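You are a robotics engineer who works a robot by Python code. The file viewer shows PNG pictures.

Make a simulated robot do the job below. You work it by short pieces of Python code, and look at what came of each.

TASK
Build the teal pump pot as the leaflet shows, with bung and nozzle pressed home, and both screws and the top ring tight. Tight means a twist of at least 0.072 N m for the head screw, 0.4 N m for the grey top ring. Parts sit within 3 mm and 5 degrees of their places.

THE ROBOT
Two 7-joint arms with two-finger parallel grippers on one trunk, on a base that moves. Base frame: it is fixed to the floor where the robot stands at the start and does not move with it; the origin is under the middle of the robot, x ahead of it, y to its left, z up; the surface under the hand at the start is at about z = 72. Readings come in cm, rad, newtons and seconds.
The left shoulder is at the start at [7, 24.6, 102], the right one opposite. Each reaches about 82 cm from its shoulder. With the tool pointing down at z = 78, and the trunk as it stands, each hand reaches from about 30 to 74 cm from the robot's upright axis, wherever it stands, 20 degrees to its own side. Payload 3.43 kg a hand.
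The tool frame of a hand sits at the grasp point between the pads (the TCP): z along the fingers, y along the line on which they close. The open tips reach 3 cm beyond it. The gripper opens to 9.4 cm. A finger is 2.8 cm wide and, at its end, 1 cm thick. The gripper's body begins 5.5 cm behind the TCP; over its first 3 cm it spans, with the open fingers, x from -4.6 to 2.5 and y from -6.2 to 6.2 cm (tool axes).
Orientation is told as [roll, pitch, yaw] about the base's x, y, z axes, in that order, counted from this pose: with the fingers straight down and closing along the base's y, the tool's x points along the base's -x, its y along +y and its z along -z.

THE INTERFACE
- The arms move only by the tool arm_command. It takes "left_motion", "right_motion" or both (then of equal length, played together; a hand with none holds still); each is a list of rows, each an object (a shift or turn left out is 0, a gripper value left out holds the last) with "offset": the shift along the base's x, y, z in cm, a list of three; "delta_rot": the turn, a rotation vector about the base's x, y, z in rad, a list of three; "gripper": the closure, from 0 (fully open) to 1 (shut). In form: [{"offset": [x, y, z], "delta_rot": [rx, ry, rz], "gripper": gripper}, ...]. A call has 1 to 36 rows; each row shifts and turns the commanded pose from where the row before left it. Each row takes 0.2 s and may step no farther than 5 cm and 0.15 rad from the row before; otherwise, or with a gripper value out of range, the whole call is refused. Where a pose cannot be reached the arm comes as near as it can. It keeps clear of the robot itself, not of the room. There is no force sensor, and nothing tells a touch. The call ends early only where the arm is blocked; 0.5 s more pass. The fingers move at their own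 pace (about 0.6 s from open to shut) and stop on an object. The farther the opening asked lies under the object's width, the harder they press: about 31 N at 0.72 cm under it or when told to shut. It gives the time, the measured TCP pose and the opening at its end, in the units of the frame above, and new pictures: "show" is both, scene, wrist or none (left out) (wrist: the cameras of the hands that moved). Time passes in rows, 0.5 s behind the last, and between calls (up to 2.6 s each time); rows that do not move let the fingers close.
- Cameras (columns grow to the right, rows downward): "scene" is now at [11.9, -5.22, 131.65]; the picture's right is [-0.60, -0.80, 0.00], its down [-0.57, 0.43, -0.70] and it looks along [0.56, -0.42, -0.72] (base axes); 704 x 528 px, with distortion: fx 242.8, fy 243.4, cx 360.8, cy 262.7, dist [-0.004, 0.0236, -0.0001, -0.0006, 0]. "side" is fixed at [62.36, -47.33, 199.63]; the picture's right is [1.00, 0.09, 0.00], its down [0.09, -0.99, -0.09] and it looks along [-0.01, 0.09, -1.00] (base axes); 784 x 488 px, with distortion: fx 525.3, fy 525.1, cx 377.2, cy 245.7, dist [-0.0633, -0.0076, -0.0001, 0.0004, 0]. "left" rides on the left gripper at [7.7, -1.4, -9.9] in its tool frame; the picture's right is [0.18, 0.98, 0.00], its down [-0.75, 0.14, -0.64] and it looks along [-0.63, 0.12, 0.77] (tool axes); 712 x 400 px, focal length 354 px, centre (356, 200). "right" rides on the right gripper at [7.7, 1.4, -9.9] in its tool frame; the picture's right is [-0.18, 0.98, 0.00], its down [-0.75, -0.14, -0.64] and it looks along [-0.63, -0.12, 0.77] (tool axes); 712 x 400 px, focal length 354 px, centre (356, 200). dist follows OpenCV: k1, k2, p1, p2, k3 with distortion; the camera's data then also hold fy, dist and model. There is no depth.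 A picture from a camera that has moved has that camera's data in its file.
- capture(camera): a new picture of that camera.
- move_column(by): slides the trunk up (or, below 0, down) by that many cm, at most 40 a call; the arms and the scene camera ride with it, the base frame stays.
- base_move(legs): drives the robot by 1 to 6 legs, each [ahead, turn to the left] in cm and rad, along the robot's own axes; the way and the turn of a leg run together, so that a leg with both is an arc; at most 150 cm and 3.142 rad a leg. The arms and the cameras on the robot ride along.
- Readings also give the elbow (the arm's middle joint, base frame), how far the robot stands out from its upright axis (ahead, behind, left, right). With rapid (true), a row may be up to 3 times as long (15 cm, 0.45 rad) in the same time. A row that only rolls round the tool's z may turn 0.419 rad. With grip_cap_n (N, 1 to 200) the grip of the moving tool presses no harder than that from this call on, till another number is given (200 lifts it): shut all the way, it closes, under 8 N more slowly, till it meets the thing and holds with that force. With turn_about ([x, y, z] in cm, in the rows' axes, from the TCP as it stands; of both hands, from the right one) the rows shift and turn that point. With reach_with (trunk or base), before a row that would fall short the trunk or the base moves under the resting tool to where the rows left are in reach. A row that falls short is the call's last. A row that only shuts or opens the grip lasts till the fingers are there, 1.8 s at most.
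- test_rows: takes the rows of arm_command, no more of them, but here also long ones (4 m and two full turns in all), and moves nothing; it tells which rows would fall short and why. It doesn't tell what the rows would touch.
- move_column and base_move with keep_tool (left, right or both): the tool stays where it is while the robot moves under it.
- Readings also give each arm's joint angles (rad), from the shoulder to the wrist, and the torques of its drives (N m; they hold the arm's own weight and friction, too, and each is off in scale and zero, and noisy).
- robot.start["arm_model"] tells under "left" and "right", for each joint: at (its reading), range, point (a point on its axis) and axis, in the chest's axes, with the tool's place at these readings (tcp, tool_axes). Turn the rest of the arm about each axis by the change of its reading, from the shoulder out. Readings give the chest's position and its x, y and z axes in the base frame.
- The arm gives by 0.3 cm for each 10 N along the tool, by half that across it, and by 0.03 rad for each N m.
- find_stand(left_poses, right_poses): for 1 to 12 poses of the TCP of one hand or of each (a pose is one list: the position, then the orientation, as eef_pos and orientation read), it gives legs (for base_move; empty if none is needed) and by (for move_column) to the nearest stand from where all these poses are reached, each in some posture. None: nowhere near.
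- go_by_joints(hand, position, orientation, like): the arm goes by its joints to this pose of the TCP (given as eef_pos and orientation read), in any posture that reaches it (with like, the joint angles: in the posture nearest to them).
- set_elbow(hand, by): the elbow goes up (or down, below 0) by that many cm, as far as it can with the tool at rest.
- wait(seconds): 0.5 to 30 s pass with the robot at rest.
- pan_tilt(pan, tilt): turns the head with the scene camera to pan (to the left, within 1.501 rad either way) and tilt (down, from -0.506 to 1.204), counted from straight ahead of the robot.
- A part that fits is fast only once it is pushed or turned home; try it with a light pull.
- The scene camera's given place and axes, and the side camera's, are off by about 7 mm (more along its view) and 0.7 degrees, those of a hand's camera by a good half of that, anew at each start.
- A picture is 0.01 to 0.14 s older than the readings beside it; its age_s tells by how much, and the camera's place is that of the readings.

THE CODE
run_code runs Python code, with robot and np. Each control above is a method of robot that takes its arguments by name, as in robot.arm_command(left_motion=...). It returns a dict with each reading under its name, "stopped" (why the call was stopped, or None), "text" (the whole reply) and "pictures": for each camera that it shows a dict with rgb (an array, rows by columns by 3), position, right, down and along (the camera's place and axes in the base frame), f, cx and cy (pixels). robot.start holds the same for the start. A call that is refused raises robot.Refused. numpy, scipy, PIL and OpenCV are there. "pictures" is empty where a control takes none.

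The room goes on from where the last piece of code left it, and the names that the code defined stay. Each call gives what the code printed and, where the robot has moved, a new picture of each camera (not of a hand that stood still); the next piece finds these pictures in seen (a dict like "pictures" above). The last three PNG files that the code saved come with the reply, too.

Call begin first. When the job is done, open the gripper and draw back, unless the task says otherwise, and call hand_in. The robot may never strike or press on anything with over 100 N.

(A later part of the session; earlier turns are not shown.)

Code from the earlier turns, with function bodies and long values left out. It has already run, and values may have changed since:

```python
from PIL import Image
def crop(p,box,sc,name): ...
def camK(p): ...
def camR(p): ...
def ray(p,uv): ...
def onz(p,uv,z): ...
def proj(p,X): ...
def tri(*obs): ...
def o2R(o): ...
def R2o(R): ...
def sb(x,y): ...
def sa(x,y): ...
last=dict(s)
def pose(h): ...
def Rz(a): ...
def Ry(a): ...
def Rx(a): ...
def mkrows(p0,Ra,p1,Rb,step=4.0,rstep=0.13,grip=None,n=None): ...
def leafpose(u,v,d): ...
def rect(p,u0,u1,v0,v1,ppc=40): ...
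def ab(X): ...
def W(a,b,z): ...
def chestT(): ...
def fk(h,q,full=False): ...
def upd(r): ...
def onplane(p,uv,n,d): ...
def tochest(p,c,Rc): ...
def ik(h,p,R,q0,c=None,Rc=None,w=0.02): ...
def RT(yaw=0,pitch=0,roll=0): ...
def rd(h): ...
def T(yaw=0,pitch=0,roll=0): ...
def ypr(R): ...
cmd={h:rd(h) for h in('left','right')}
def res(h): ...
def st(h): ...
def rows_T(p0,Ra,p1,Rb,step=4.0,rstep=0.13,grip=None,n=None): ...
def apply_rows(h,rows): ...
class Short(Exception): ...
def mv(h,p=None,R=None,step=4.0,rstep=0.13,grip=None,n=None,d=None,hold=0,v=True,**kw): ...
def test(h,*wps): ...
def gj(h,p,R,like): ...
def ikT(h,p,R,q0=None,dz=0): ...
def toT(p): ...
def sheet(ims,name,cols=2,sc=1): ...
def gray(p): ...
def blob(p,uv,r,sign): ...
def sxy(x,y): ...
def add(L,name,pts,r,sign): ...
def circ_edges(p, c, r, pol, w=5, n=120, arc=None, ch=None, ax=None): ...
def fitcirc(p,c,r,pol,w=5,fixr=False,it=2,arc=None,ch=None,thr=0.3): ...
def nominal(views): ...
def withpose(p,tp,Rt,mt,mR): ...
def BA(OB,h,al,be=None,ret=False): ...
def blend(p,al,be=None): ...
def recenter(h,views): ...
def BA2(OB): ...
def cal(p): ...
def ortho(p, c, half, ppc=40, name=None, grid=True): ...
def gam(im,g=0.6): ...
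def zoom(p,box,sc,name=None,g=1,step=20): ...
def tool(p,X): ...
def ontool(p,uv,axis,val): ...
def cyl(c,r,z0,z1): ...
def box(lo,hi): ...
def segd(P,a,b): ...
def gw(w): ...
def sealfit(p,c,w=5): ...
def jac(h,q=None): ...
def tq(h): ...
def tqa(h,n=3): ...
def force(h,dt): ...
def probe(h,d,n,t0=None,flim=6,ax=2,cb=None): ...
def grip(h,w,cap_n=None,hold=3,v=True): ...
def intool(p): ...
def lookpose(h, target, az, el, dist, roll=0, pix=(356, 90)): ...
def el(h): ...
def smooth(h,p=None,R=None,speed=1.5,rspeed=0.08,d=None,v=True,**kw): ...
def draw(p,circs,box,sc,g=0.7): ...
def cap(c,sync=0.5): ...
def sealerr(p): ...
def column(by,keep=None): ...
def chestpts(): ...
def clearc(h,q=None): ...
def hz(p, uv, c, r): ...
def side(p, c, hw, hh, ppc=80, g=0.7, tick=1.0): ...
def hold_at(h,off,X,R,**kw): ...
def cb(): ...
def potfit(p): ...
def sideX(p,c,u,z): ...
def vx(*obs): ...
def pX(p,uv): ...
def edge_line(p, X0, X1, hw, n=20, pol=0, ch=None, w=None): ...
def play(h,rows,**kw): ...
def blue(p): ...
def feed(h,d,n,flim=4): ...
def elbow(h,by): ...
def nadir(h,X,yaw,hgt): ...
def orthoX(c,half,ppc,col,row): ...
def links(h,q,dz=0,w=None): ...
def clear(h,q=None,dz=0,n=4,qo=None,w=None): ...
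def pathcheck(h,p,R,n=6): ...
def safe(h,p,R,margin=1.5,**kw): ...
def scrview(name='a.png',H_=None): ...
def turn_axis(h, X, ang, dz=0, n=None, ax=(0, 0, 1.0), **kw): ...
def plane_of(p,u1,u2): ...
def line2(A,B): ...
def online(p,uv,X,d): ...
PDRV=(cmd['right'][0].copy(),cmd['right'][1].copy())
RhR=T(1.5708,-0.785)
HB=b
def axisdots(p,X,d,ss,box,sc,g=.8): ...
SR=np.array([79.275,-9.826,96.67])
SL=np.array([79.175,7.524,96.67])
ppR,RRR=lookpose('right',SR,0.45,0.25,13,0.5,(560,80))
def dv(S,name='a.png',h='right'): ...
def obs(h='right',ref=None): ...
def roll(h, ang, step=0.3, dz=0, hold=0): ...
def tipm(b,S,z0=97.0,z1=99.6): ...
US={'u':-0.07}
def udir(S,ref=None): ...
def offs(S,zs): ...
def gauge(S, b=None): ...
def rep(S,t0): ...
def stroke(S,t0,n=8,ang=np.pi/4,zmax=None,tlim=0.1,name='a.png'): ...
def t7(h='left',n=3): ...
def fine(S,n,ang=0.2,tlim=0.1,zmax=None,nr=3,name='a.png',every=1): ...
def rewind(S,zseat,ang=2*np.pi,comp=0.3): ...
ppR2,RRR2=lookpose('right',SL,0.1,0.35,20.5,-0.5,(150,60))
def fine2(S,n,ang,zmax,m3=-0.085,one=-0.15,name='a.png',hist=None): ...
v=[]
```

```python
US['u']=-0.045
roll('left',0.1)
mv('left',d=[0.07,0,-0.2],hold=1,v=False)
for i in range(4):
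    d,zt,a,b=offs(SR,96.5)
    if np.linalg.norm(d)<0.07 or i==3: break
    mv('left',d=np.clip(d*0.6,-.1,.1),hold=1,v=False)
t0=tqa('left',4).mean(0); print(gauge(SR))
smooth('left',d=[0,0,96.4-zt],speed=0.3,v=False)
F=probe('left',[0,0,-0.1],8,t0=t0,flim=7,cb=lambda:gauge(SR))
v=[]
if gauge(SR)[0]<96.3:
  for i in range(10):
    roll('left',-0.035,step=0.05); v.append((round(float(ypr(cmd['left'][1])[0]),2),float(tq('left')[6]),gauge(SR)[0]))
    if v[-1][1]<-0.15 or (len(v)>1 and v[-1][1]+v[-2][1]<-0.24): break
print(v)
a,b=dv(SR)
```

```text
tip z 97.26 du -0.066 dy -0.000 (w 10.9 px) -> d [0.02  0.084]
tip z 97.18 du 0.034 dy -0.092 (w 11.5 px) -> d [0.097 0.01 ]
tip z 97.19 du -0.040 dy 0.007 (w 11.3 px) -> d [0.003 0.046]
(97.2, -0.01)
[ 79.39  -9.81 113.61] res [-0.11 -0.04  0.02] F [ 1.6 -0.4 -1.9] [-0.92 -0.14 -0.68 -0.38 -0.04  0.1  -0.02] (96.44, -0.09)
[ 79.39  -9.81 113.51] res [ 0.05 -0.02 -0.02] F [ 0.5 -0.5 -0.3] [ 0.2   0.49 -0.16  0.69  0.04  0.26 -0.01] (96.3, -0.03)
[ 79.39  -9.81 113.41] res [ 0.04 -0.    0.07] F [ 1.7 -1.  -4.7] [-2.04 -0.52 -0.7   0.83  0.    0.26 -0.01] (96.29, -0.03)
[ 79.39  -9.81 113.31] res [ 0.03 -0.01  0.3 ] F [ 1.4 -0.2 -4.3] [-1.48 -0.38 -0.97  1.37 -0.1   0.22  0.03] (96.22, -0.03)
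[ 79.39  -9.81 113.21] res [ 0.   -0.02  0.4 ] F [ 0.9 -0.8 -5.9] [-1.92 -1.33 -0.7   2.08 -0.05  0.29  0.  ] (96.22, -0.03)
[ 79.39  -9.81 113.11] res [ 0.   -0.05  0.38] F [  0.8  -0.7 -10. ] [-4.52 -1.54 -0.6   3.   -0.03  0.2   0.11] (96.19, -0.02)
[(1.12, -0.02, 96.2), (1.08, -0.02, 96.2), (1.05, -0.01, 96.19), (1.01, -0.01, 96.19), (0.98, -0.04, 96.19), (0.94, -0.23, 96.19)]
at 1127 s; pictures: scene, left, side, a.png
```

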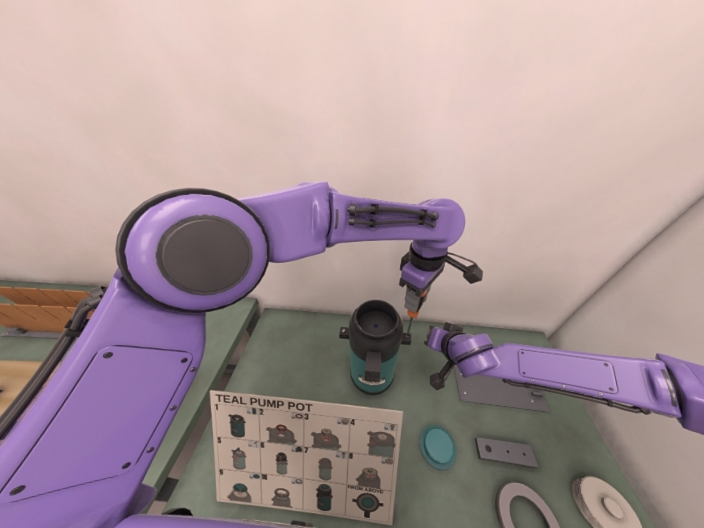

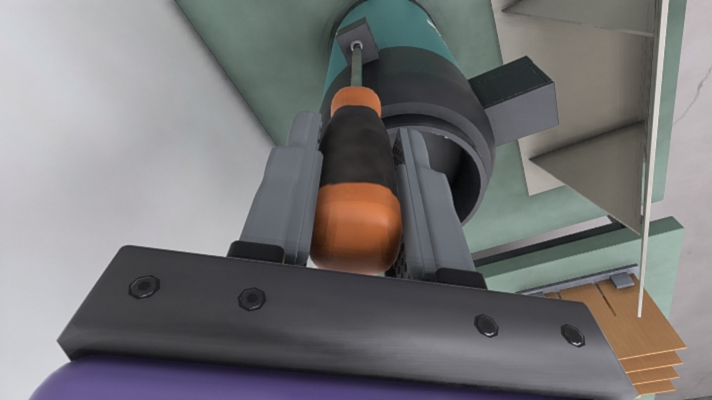

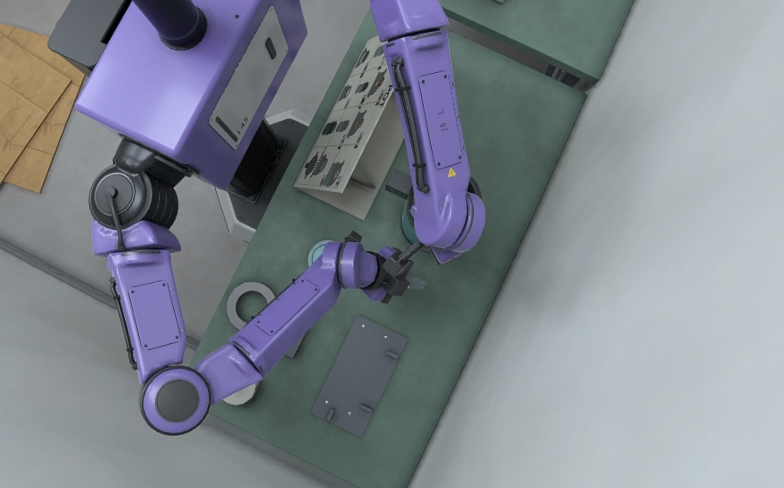

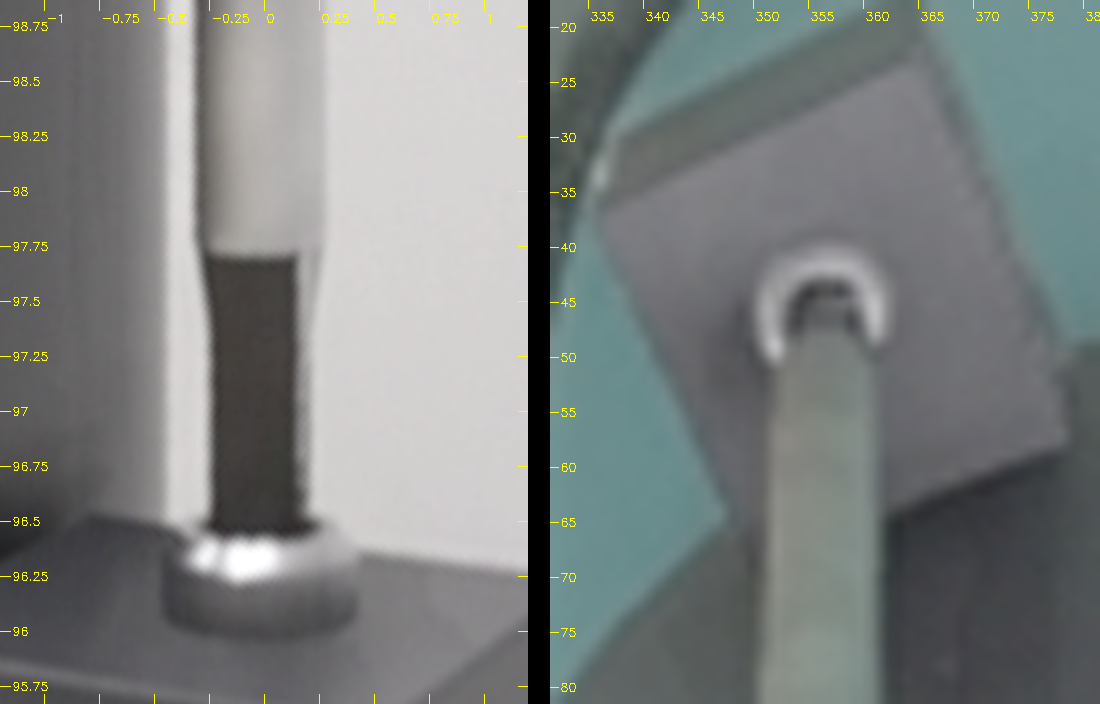

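```python
roll('left',0.04,step=0.05)
smooth('left',d=[0,0,2.0],speed=0.35)
cap('left',0.85)
smooth('left',(79.3,-10.5,123.5),speed=2)
safe('right',ppR+[-2,-7,3],RRR)
safe('right',(76,-27,104),T(0.6,-0.5,0.2))
safe('right',(70,-27,110),RhR)
grip('right',5.0)
safe('left',(69,-3,123.5),T(0))
safe('left',(68,-3,121),T(0,0,-0.5))
safe('left',(67.8,-5.97,110.27),T(0,0,-0.785))
a=cap('left'); 
dd=a['tR'][:,2]; Xax=a['tp']+5.15*dd
phR2=Xax-RhR@[0,0,2.05]; print(phR2)
safe('right',phR2-RhR[:,2]*7,RhR)
b=cap('right')
Image.fromarray(axisdots(b,Xax,dd,np.arange(-8,12.1,.5),(260,0,440,250),4)).save('a.png')
```

```text
l cmd [ 79.39  -9.81 115.11] ypr [0.98 0.   0.  ] res [-0.01 -0.05 -0.16] [-0.001 -0.001 -0.   ] w 2.98 q [ 2.4  -0.24  0.77  1.24  0.04 -1.44  2.27]
l cmd [ 79.3 -10.5 123.5] ypr [ 0.98  -0.    -0.001] res [0.01 0.16 0.23] [-0.001 -0.     0.   ] w 2.98 q [ 2.46 -0.24  0.83  1.06  0.18 -1.74  2.36]
r cmd [ 78.21 -24.16  99.01] ypr [-0.363 -0.616  0.399] res [ 0.03 -0.08  0.01] [ 0.001 -0.009  0.002] w 0.0 q [ 1.84  1.29  0.9   2.32 -2.26 -0.93  1.92]
   path ((5.1, 'f1', 'pot'), 0.17, 0.0) now [(10.8, 'upper', 'rwall'), (11.0, 'f1', 'pot')] [ 47.6 -53.4 125.1]
r cmd [ 76. -27. 104.] ypr [ 0.6 -0.5  0.2] res [-0.16 -0.09  0.11] [ 0.009 -0.002  0.006] w 0.0 q [ 2.11  1.44  0.9   2.16 -1.11 -1.05  0.24]
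   path ((9.6, 'upper', 'rwall'), 0.67, 0.0) now [(9.6, 'upper', 'rwall'), (10.8, 'fore', 'rwall')] [ 43.6 -54.1 125.6]
r cmd [ 70. -27. 110.] ypr [ 1.571 -0.785  0.   ] res [-0.31 -0.01  0.14] [ 0.    -0.001  0.003] w 0.0 q [ 2.18  1.59  0.96  2.13 -0.47 -1.42 -0.77]
   path ((9.0, 'upper', 'rwall'), 0.5, 0.0) now [(9.0, 'upper', 'rwall'), (10.2, 'fore', 'rwall')] [ 39.6 -54.8 123.6]
r cmd [ 70. -27. 110.] ypr [ 1.571 -0.785  0.   ] res [-0.27 -0.03  0.09] [0.003 0.001 0.004] w 4.96 q [ 2.18  1.59  0.95  2.12 -0.46 -1.42 -0.77]
l cmd [ 69.   -3.  123.5] ypr [ 0.  0. -0.] res [0.01 0.06 0.  ] [ 0.001 -0.001 -0.003] w 2.98 q [ 2.57  0.21  1.1   1.73 -0.14 -1.61  1.64]
   path ((12.8, 'fore', 'chest'), 0.17, 0.0) now [(14.2, 'cam', 'chest'), (15.3, 'fore', 'chest')] [ 54.2  26.8 147.6]
l cmd [ 68.  -3. 121.] ypr [ 0.  -0.  -0.5] res [ 0.04 -0.    0.22] [ 0.001  0.001 -0.001] w 2.98 q [ 2.43  0.57  1.14  2.04 -0.41 -1.06  1.43]
   path ((13.0, 'cam', 'chest'), 1.0, 0.0) now [(13.1, 'cam', 'chest'), (14.0, 'f1', 'pot')] [ 55.3  36.7 142.6]
l cmd [ 67.8   -5.97 110.27] ypr [ 0.    -0.    -0.785] res [0.08 0.19 0.25] [0.002 0.002 0.002] w 2.98 q [ 2.15  0.59  1.01  2.18 -0.82 -0.45  1.24]
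   path ((6.2, 'f1', 'pot'), 1.0, 0.0) now [(6.2, 'f1', 'pot'), (8.5, 'rail', 'pot')] [ 59.8  37.1 137.1]
[ 67.834 -11.008 108.251]
r cmd [ 67.83 -15.96 113.2 ] ypr [ 1.571 -0.785  0.   ] res [-0.21 -0.06  0.07] [-0.001 -0.     0.002] w 4.96 q [ 2.18  1.38  1.03  2.32 -0.58 -1.12 -0.56]
   path ((3.6, 'f2', 'o_f2'), 1.0, 0.0) now [(3.5, 'f2', 'o_f2'), (3.8, 'f1', 'o_f2')] [ 44.5 -54.  127.1]
at 1143 s; pictures: scene, right, left, side, a.png
```

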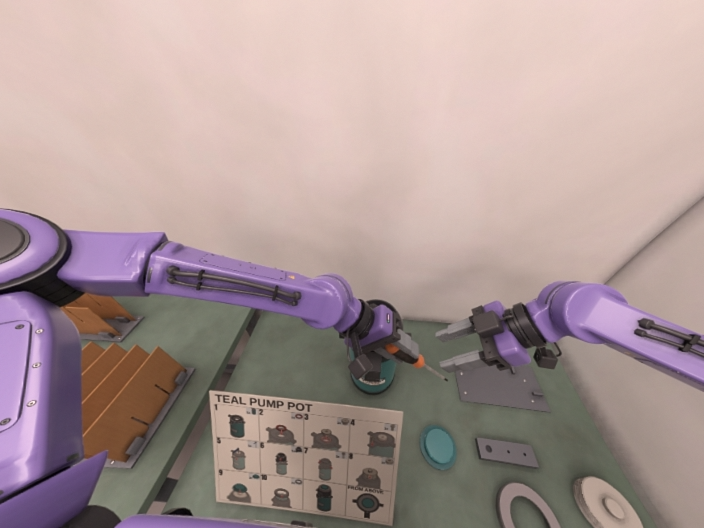

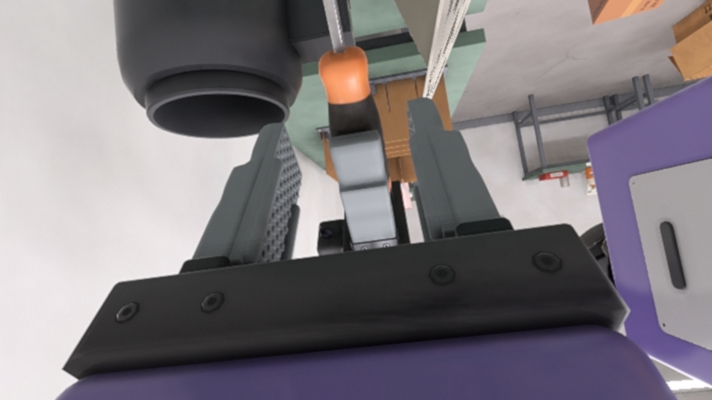

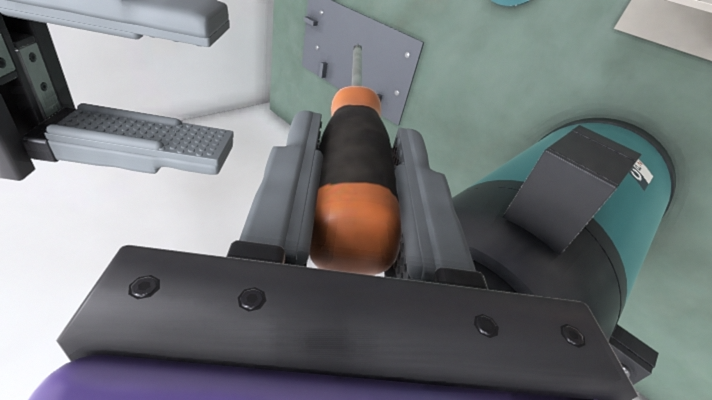

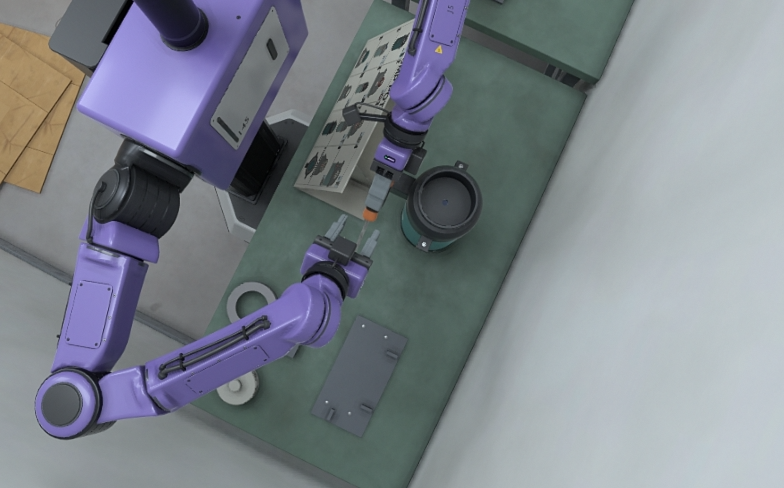

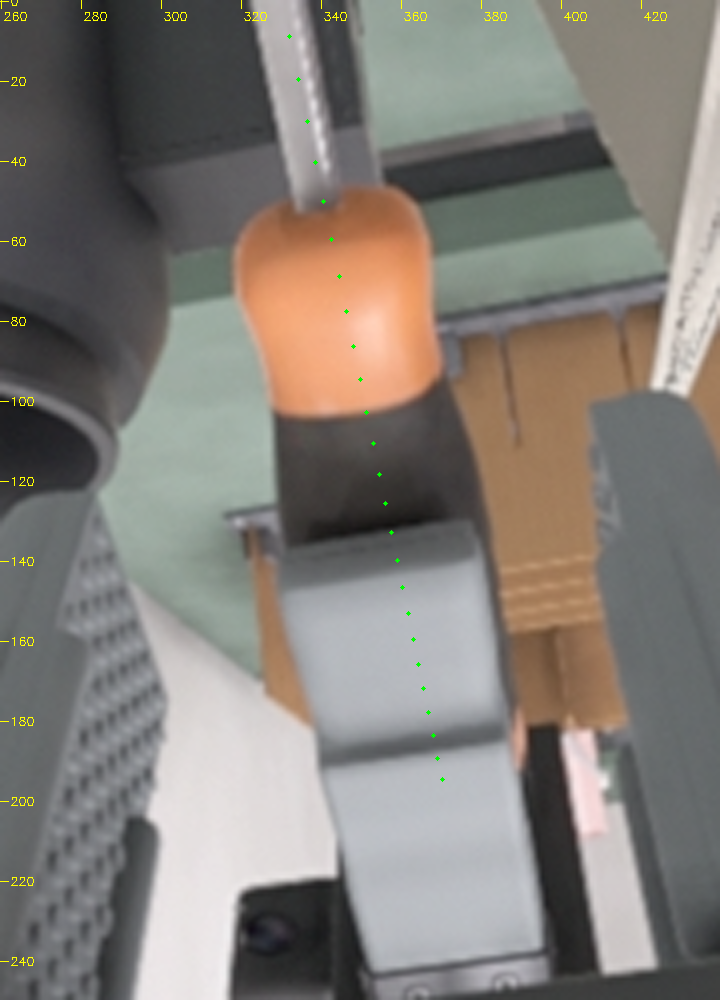

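```python
smooth('right',phR2+RhR@[0.05,-0.08,0.1],RhR,speed=1.5)
b=cap('right'); print(tool(b,Xax))
o=tool(b,Xax)
if abs(o[1]-0.1)>0.1: mv('right',d=RhR@[0,o[1]-0.1,0],hold=1)
grip('right',3.6)
grip('right',0,cap_n=35,hold=7)
b0=cap('right',0)
if 2.5<last['right_grip_width']<3.1:
    grip('left',5.0,hold=4)
    smooth('left',d=-dd*9,speed=2)
b=cap('right')
sheet([zoom(b0,(260,0,440,250),3),zoom(b,(260,0,440,250),3),zoom(HB,(260,0,440,250),3)],'a.png',3)
```

```text
r cmd [ 67.91 -10.97 108.14] ypr [ 1.571 -0.785  0.   ] res [-0.06  0.07  0.07] [0.002 0.001 0.004] w 4.96 q [ 2.07  1.18  0.98  2.32 -0.76 -0.82 -0.59]
[-0.03   0.061  2.015]
r cmd [ 67.91 -10.99 108.18] ypr [ 1.572 -0.786  0.001] res [-0.03  0.07  0.01] [0.001 0.001 0.002] w 3.64 q [ 2.06  1.18  0.98  2.32 -0.76 -0.82 -0.59]
r cmd [ 67.91 -10.99 108.18] ypr [ 1.572 -0.786  0.001] res [-0.02  0.07  0.  ] [ 0.003 -0.     0.003] w 2.77 q [ 2.06  1.18  0.98  2.32 -0.76 -0.82 -0.59]
l cmd [ 67.82  -5.94 110.38] ypr [ 0.001  0.001 -0.784] res [ 0.03 -0.02  0.21] [0.003 0.    0.002] w 4.99 q [ 2.16  0.59  1.02  2.18 -0.8  -0.46  1.24]
l cmd [ 67.81   0.41 116.75] ypr [ 0.001  0.001 -0.784] res [0.09 0.17 0.06] [-0.001  0.001  0.002] w 4.99 q [ 2.28  0.88  1.07  2.25 -0.58 -0.76  1.18]
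at 1151 s; pictures: scene, right, left, side, a.png
```

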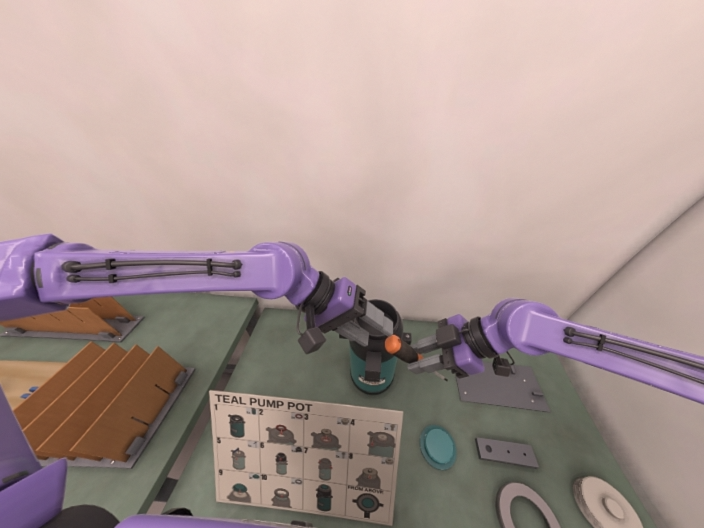

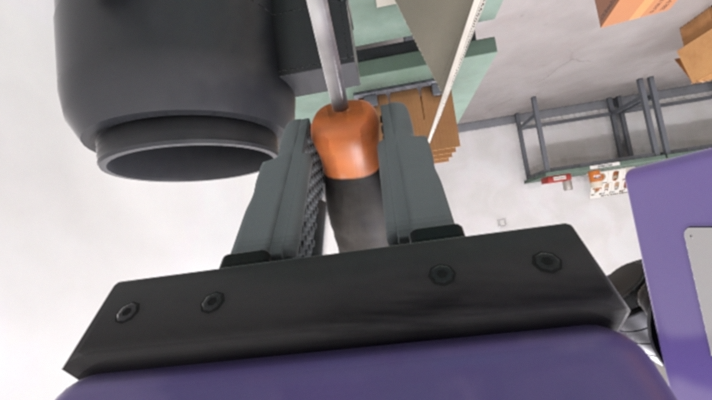

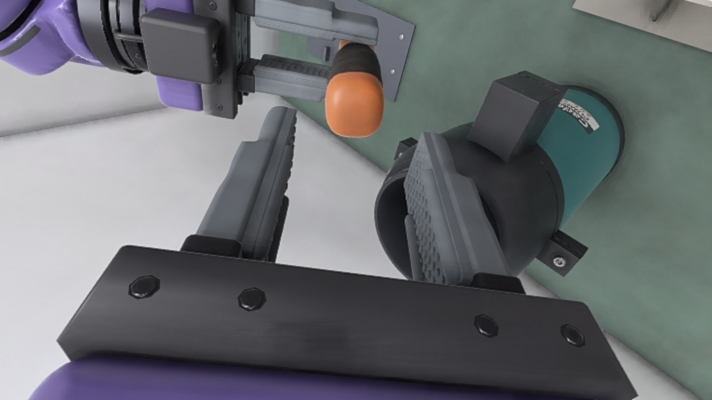

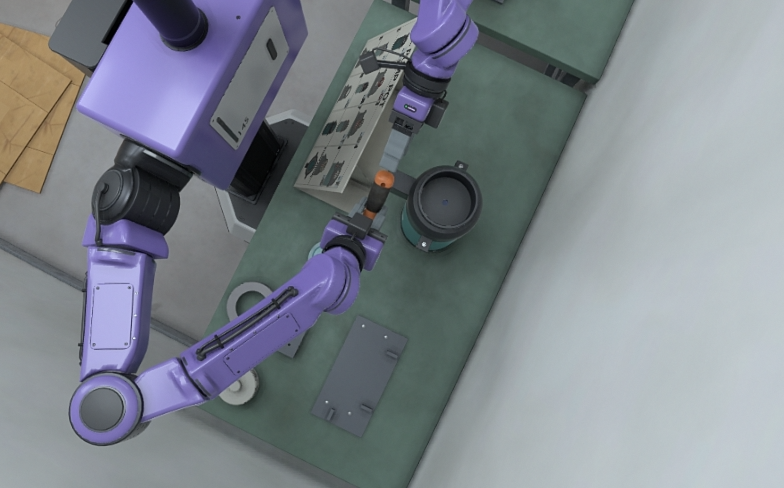

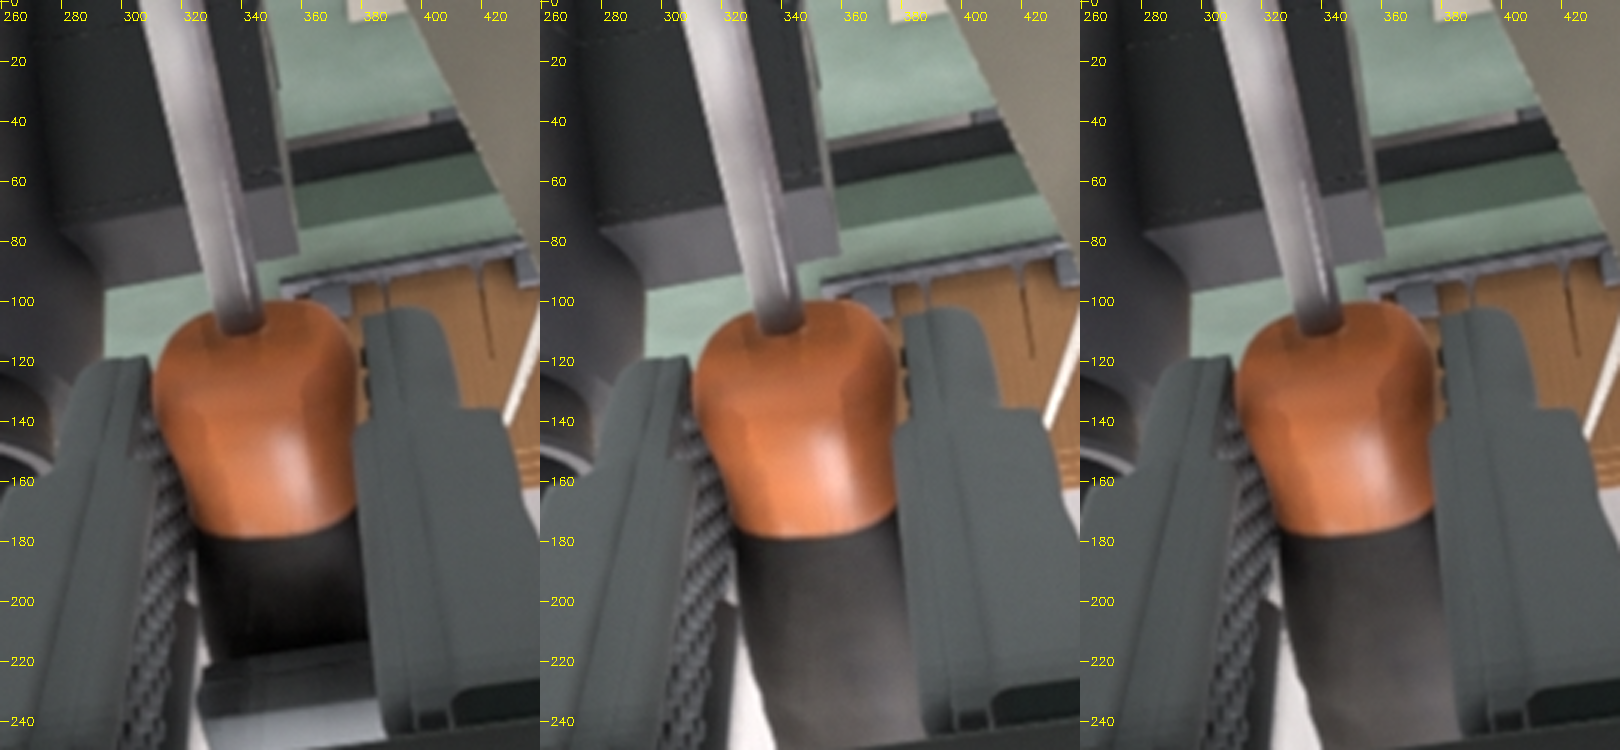

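```python
safe('left',(71,16,116),T(0.2,-0.1,-0.5))
safe('right',(72,-22,107),T(1.45,-0.6))
safe('right',(78,-28,98),T(0.9,-0.2))
safe('right',(84.5,-24.4,83.5),PDRV[1])
cap('right',0.8)
smooth('right',PDRV[0]+[0,-0.1,1.5],PDRV[1],speed=2)
cap('right',0.8)
smooth('right',PDRV[0]+[0,0,0.5],PDRV[1],speed=0.6)
t0=tqa('right',3).mean(0)
F=probe('right',[0,0,-0.1],8,t0=t0,flim=3)
print(PDRV[0],clear('right'))
```

```text
l cmd [ 71.  16. 116.] ypr [ 0.2 -0.1 -0.5] res [0.05 0.07 0.18] [-0.003 -0.002 -0.001] w 4.99 q [ 2.58  1.23  0.78  2.3  -0.75 -1.21  1.4 ]
   path ((9.7, 'f1', 'pot'), 0.17, 0.0) now [(14.0, 'f2', 'pot'), (14.7, 'cam', 'chest')] [ 45.3  49.8 133.2]
r cmd [ 72. -22. 107.] ypr [ 1.45 -0.6  -0.  ] res [-0.07 -0.02  0.01] [ 0.003 -0.002 -0.005] w 2.76 q [ 2.17  1.36  0.88  2.19 -0.79 -1.14 -0.52]
   path ((6.5, 'f2', 'pot'), 0.17, 0.0) now [(10.0, 'upper', 'rwall'), (11.2, 'fore', 'rwall')] [ 45.  -53.9 127.4]
r cmd [ 78. -28.  98.] ypr [ 0.9 -0.2  0. ] res [-0.    0.06 -0.01] [ 0.002 -0.004 -0.001] w 2.76 q [ 2.11  1.06  0.71  1.98 -1.16 -1.09  0.17]
   path ((10.3, 'upper', 'rwall'), 0.17, 0.0) now [(13.6, 'upper', 'rwall'), (14.1, 'f1', 'pot')] [ 51.6 -50.3 130.6]
r cmd [ 84.5 -24.4  83.5] ypr [ 0.072 -0.04   0.07 ] res [-0.14 -0.15 -0.03] [-0.002 -0.003 -0.001] w 2.77 q [ 1.67  0.56  0.73  1.4  -1.02 -0.86  0.82]
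   path ((7.9, 'f2', 'table'), 1.0, 0.0) now [(7.9, 'f2', 'table'), (8.2, 'f1', 'table')] [ 62.9 -39.8 124.8]
r cmd [ 85.58 -18.36  76.99] ypr [ 0.072 -0.04   0.07 ] res [0.25 0.06 0.07] [-0.001 -0.004  0.001] w 2.77 q [ 1.45  0.33  0.78  1.13 -1.   -0.82  0.82]
r cmd [ 85.58 -18.26  75.99] ypr [ 0.072 -0.04   0.07 ] res [-0.13 -0.03  0.02] [-0.001 -0.002  0.001] w 2.77 q [ 1.43  0.31  0.78  1.1  -1.   -0.81  0.81]
[ 85.58 -18.26  75.89] res [ 0.13 -0.07 -0.06] F [ 0.9  0.3 -1.4] [-0.24 -0.22 -0.05 -0.23 -0.08  0.07  0.01] 
[ 85.58 -18.26  75.79] res [-0.06  0.1  -0.08] F [-0.7  0.3  0.7] [-0.15 -0.37  0.38  0.03  0.06 -0.11 -0.05] 
[ 85.58 -18.26  75.69] res [ 0.01  0.02 -0.13] F [ 0.6  0.4 -1. ] [-0.19 -0.29  0.01  0.05 -0.08  0.07 -0.02] 
[ 85.58 -18.26  75.59] res [ 0.03  0.02 -0.08] F [ 0.6  0.1 -1. ] [-0.21 -0.24 -0.03 -0.34 -0.04  0.01  0.  ] 
[ 85.58 -18.26  75.49] res [ 0.06 -0.01 -0.16] F [ 0.8  0.3 -1. ] [-0.12 -0.39  0.05 -0.25 -0.08  0.05  0.01] 
[ 85.58 -18.26  75.39] res [0.06 0.01 0.03] F [ 0.7  0.4 -1.4] [-0.34 -0.31 -0.08 -0.21 -0.02  0.07  0.02] 
[ 85.58 -18.26  75.29] res [0.05 0.02 0.12] F [ 1.6  0.6 -4.1] [-1.2  -0.34 -0.44 -0.2  -0.12  0.14  0.01] 
[ 85.579 -18.259  75.493] [(-0.2, 'f2', 'table'), (0.1, 'f1', 'table'), (3.7, 'wrist', 'pot'), (4.9, 'fore', 'pot')]
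at 1166 s; pictures: scene, right, left, side
```

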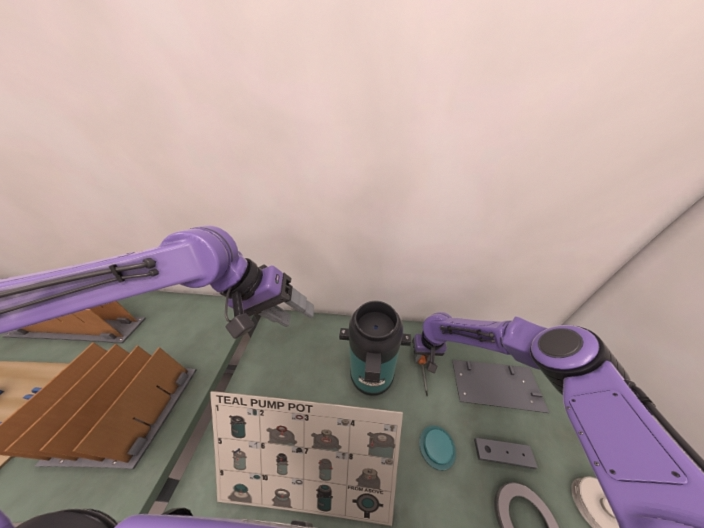

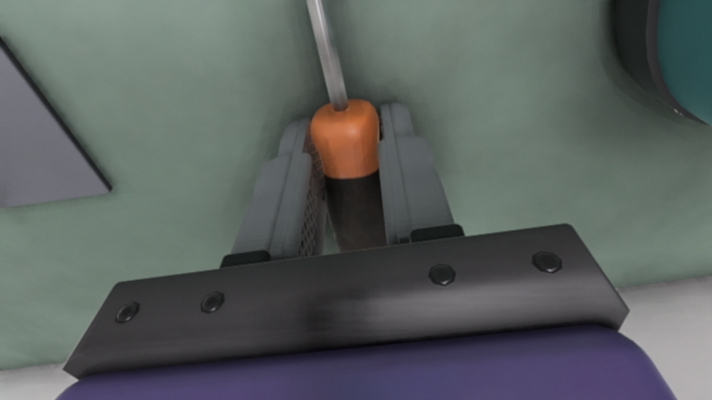

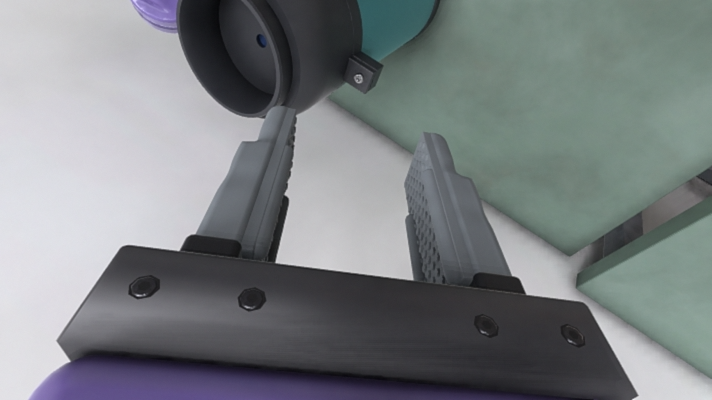

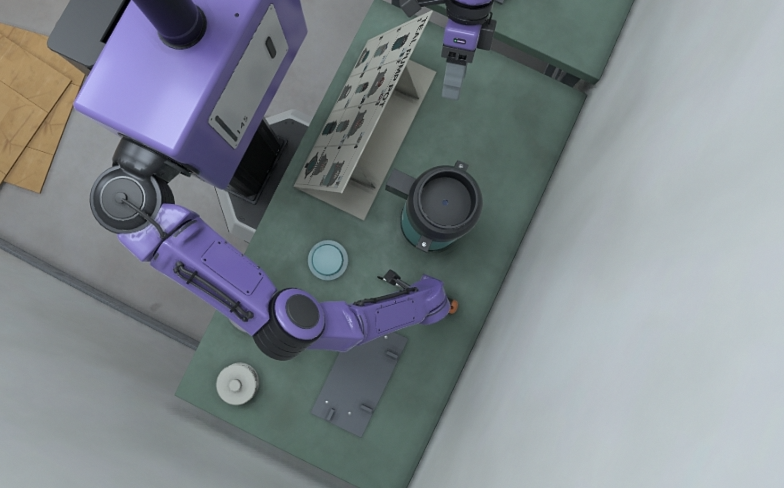

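```python
mv('right',d=[0,0,0.12],v=False)
grip('right',4.2,hold=4)
smooth('right',d=[0,-0.35,5],speed=1.5)
grip('right',9.4,cap_n=200)
safe('right',(80,-26,90),T(0.6))
safe('right',(62,-28,88),T(1.57))
P1=cap('right')
safe('right',(56,-46,88),T(1.57))
P2=cap('right')
Image.fromarray(gam(P1['rgb'],.9)).save('a.png')
import os; print([f for f in os.listdir('.') if f.endswith('png')])
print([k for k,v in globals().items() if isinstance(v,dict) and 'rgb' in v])
```

```text
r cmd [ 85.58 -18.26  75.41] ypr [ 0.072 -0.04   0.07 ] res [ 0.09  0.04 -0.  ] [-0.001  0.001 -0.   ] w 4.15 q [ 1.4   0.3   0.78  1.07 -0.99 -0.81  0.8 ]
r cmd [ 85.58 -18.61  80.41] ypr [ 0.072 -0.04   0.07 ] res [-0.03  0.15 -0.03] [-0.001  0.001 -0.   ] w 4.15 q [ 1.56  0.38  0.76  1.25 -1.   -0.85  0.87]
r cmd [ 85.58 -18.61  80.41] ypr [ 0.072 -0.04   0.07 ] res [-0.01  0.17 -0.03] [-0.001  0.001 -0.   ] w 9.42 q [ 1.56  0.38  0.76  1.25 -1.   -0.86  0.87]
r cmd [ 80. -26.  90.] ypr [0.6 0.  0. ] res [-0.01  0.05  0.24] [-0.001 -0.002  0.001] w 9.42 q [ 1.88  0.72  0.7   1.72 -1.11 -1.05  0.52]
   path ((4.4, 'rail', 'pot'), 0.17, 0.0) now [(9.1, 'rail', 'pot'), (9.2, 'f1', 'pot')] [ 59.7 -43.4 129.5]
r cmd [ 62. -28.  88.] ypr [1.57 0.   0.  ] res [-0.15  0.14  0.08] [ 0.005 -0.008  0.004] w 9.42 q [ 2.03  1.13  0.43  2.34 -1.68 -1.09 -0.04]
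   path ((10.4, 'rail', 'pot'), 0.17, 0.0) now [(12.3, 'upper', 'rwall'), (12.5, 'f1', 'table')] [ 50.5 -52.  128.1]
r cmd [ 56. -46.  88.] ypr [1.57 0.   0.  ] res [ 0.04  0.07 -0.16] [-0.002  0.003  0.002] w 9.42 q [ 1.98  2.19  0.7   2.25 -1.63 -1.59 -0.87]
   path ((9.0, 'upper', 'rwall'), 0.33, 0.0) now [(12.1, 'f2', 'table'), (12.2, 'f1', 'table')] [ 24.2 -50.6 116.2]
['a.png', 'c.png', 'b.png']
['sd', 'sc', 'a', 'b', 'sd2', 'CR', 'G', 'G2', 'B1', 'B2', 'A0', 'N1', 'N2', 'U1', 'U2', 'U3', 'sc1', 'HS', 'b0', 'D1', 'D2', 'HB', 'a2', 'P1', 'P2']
at 1176 s; pictures: scene, right, side, a.png
```

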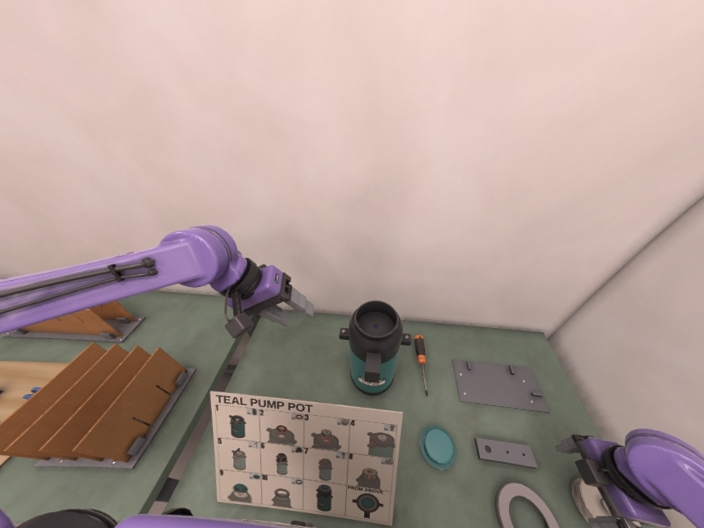

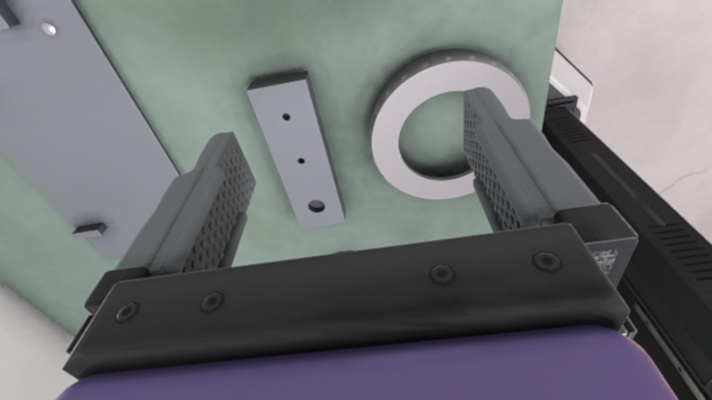

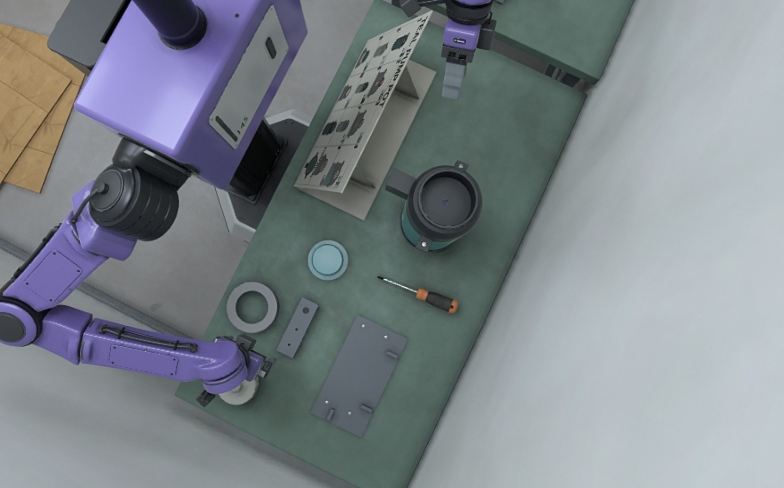

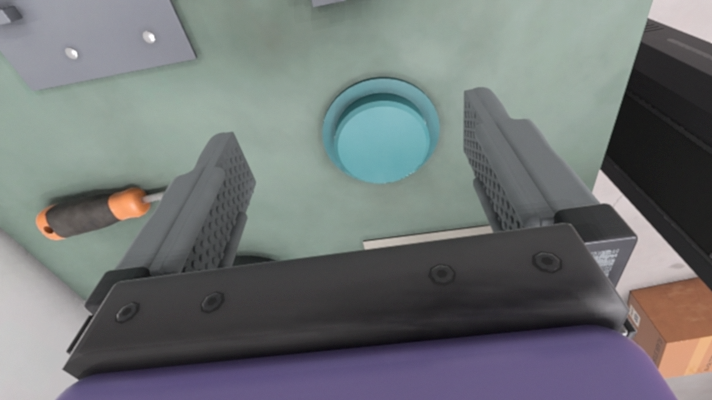

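```python
for yaw in [0,-0.8,1.57]:
  for q0 in ([2.3,1.2,0,2.0,-1.6,-0.7,0.8-yaw],last['right_joint angles']):
    q,e,E=ikT('right',(54.6,-56,78),T(yaw),q0); print(yaw,np.round(q,2),round(e,2),np.round(E,1) if E is not None else '',clear('right',q,n=3))
print(test('right',((62,-40,90),T(0.6)),((55,-52,88),T(0))))
print(last['text'][:1500])
```

```text
0 [ 2.51  1.26 -0.59  1.78 -1.31 -0.36  0.19] 0.0 [ 43.6 -54.1 128.6] [(2.5, 'f2', 'table'), (2.5, 'f1', 'table'), (7.2, 'f2', 'rwall')]
0 [ 2.29  2.33  0.5   1.78 -1.75 -1.46  0.23] 0.0 [ 24.7 -47.9 109.8] [(2.5, 'f2', 'table'), (2.5, 'f1', 'table'), (7.2, 'f2', 'rwall')]
-0.8 [ 2.51  1.26 -0.6   1.78 -1.31 -0.36  0.99] 0.0 [ 43.6 -54.1 128.6] [(2.5, 'f1', 'table'), (2.5, 'f2', 'table'), (8.0, 'wrist', 'rwall')]
-0.8 [ 2.35  2.43  0.52  1.78 -1.79 -1.55  1.01] 0.0 [ 24.4 -46.1 107.7] [(2.5, 'f1', 'table'), (2.5, 'f2', 'table'), (8.0, 'wrist', 'rwall')]
1.57 [ 2.51  1.26 -0.59  1.78 -1.32 -0.36 -1.38] 0.0 [ 43.6 -54.1 128.6] [(2.4, 'cam', 'rwall'), (2.5, 'f2', 'table'), (2.5, 'f1', 'table')]
1.57 [ 2.19  2.22  0.48  1.78 -1.71 -1.33 -1.31] 0.0 [ 25.5 -49.9 112.7] [(2.4, 'cam', 'rwall'), (2.5, 'f2', 'table'), (2.5, 'f1', 'table')]
every row is in reach
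time_s: 1176.4
left_eef_pos: [72.08, -10.23, 116.04]
left_orientation: [-0.499, -0.101, -0.166]
left_grip_width: 4.99
left_joint angles: [2.571, 1.236, 0.801, 2.293, -0.745, -1.227, 1.401]
left_joint torques: [9.79, -5.52, 6.86, -3.53, 0.01, 0.49, 0.03]
left_elbow: [60.36, 30.35, 132.9]
right_eef_pos: [36.02, -62.87, 87.84]
right_orientation: [0.003, 0.002, 1.208]
right_grip_width: 9.42
right_joint angles: [1.984, 2.194, 0.696, 2.25, -1.63, -1.592, -0.874]
right_joint torques: [-0.1, -4.3, 5.07, 4.02, -0.09, -0.1, -0.05]
right_elbow: [4.59, -55.87, 116.18]
right joints allow a turn about the tool's z of: [3.84, -2.094]
trunk travel left (down, up): [-82.5, 1.5]
robot x, y, heading: [27.89, -11.81, -0.364]
stands out: [44.3, 27.2, 58.7, 56.4]
chest position: [27.93, -12.12, 124.25]
chest axes: [[0.9338, -0.3578, -0.0001], [0.3578, 0.9338, -0.0001], [0.0001, 0.0001, 1.0]]
head pan, tilt: [0.098, 0.75]
at 1176 s; pictures: scene, side
```

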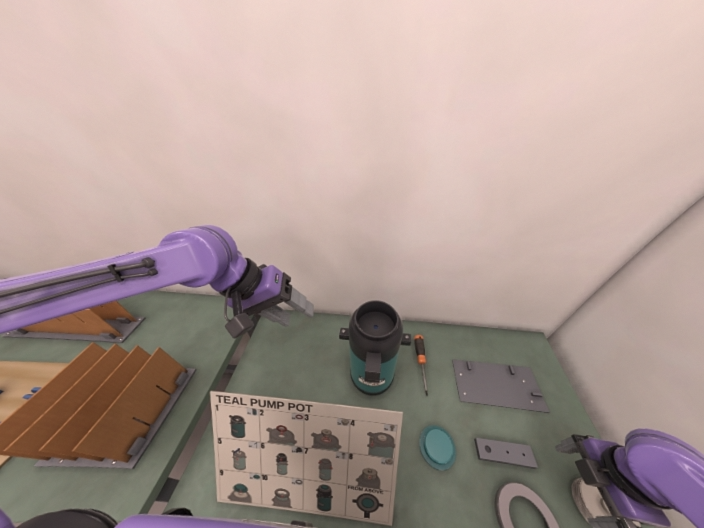

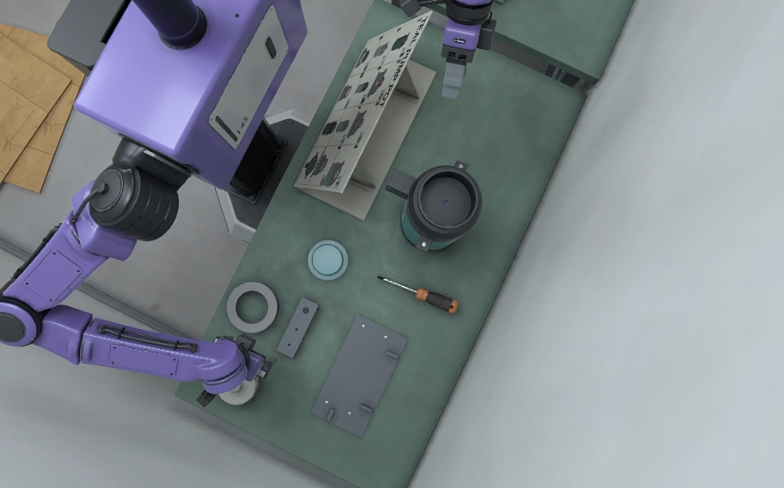

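```python
elbow('right',16); print(clear('right'))
grip('right',6)
safe('right',(55,-50,88),T(0.3))
safe('right',(53,-55,85),T(0.0))
B1=cap('right')
Image.fromarray(ortho(B1,(54.6,-56,76),8,50)).save('a.png')
```

```text
r cmd [ 56.04 -45.97  87.91] ypr [1.571 0.001 0.001] res [ 0.01  0.04 -0.03] [-0.003  0.001 -0.001] w 9.42 q [ 0.46  1.92  1.87  2.25 -1.6  -0.9  -0.84]
[ 34.9 -54.  131.4]
[(9.8, 'upper', 'rwall'), (11.0, 'fore', 'rwall'), (12.3, 'f2', 'table'), (12.3, 'f1', 'table')]
r cmd [ 56.04 -45.97  87.91] ypr [1.571 0.001 0.001] res [ 0.02  0.03 -0.04] [-0.003  0.001 -0.001] w 6.0 q [ 0.46  1.92  1.87  2.25 -1.6  -0.9  -0.84]
r cmd [ 55. -50.  88.] ypr [ 0.3 -0.   0. ] res [-0.13 -0.08 -0.01] [ 0.003  0.004 -0.001] w 6.0 q [ 0.45  1.99  1.83  2.17 -1.49 -0.81  0.22]
   path ((9.9, 'upper', 'rwall'), 0.17, 0.0) now [(10.3, 'upper', 'rwall'), (11.5, 'fore', 'rwall')] [ 34.  -53.6 133. ]
r cmd [ 53. -55.  85.] ypr [ 0.  0. -0.] res [0.03 0.1  0.11] [ 0.007  0.003 -0.004] w 6.0 q [ 0.42  1.95  1.75  2.   -1.4  -0.68  0.27]
   path ((8.2, 'rail', 'rwall'), 1.0, 0.0) now [(8.3, 'rail', 'rwall'), (9.0, 'wrist', 'rwall')] [ 34.4 -53.5 131.9]
at 1183 s; pictures: scene, right, side, a.png
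```

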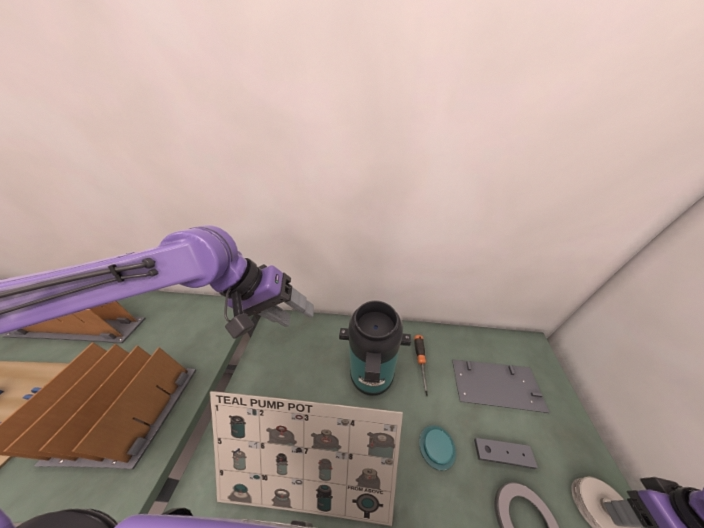

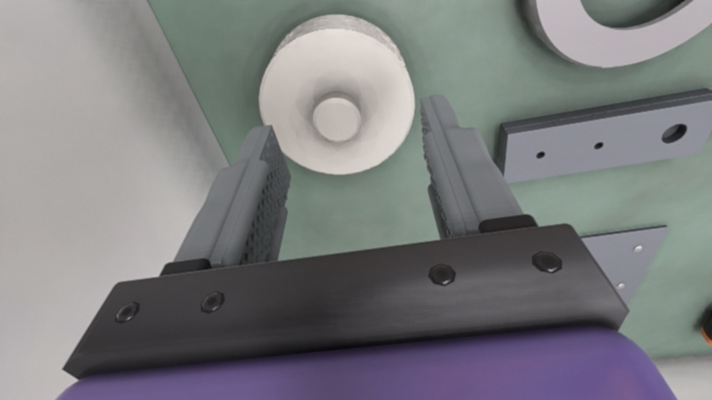

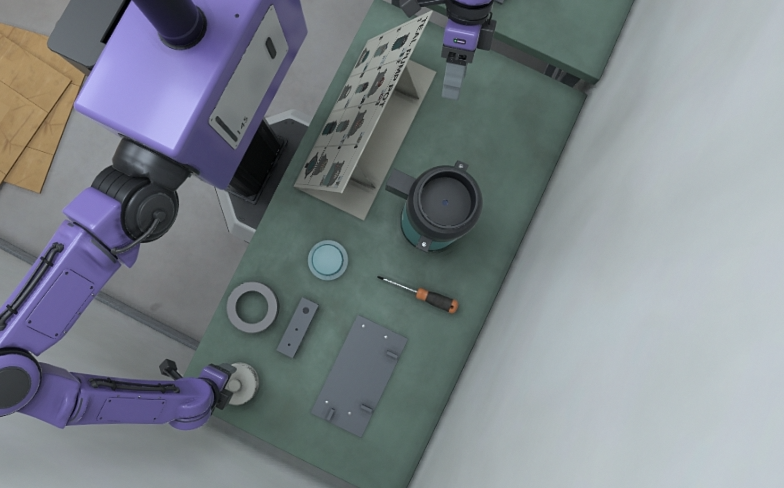

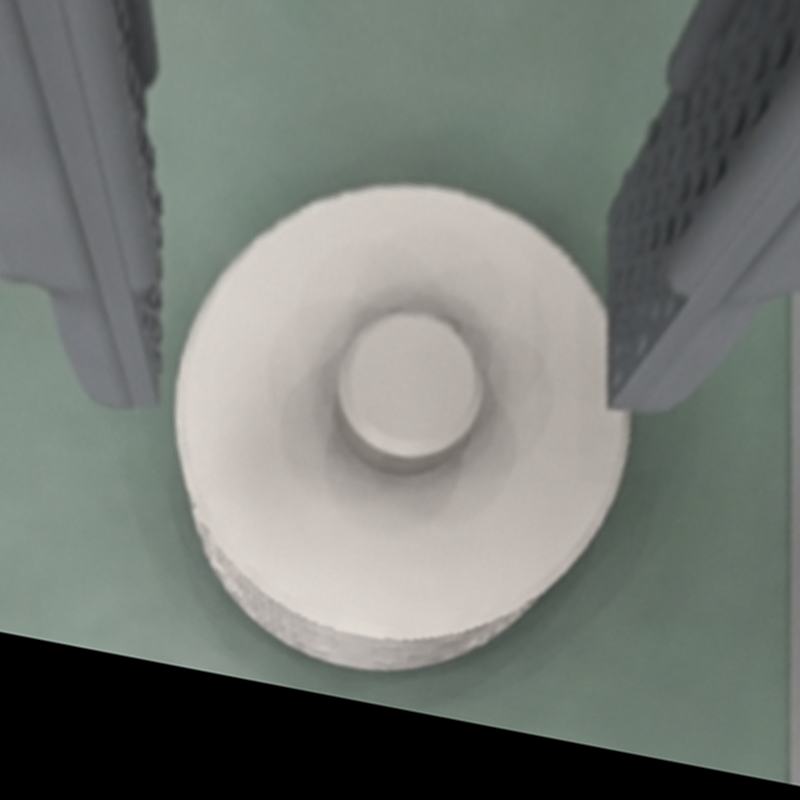

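```python
grip('right',9.4)
safe('right',(48.5,-55.5,83),T(0.0,-0.15))
B2=cap('right')
sheet([zoom(B1,(250,5,430,185),4),zoom(B2,(250,60,450,260),4)],'a.png',2)
Image.fromarray(side(B2,(54.4,-56.05,75),6,5,80)).save('b.png')
```

```text
r cmd [ 52.99 -55.    85.02] ypr [-0.002  0.002  0.003] res [-0.01  0.02  0.2 ] [-0.007 -0.001 -0.001] w 9.39 q [ 0.42  1.96  1.75  2.01 -1.42 -0.68  0.29]
r cmd [ 48.5 -55.5  83. ] ypr [ 0.   -0.15 -0.  ] res [-0.03 -0.08  0.18] [-0.005  0.006  0.   ] w 9.39 q [ 0.43  2.    1.52  2.04 -1.66 -0.28  0.22]
   path ((7.5, 'f2', 'table'), 1.0, 0.0) now [(7.7, 'f1', 'table'), (7.7, 'f2', 'rwall')] [ 32.8 -53.6 133. ]
at 1186 s; pictures: scene, right, side, a.png, b.png
```

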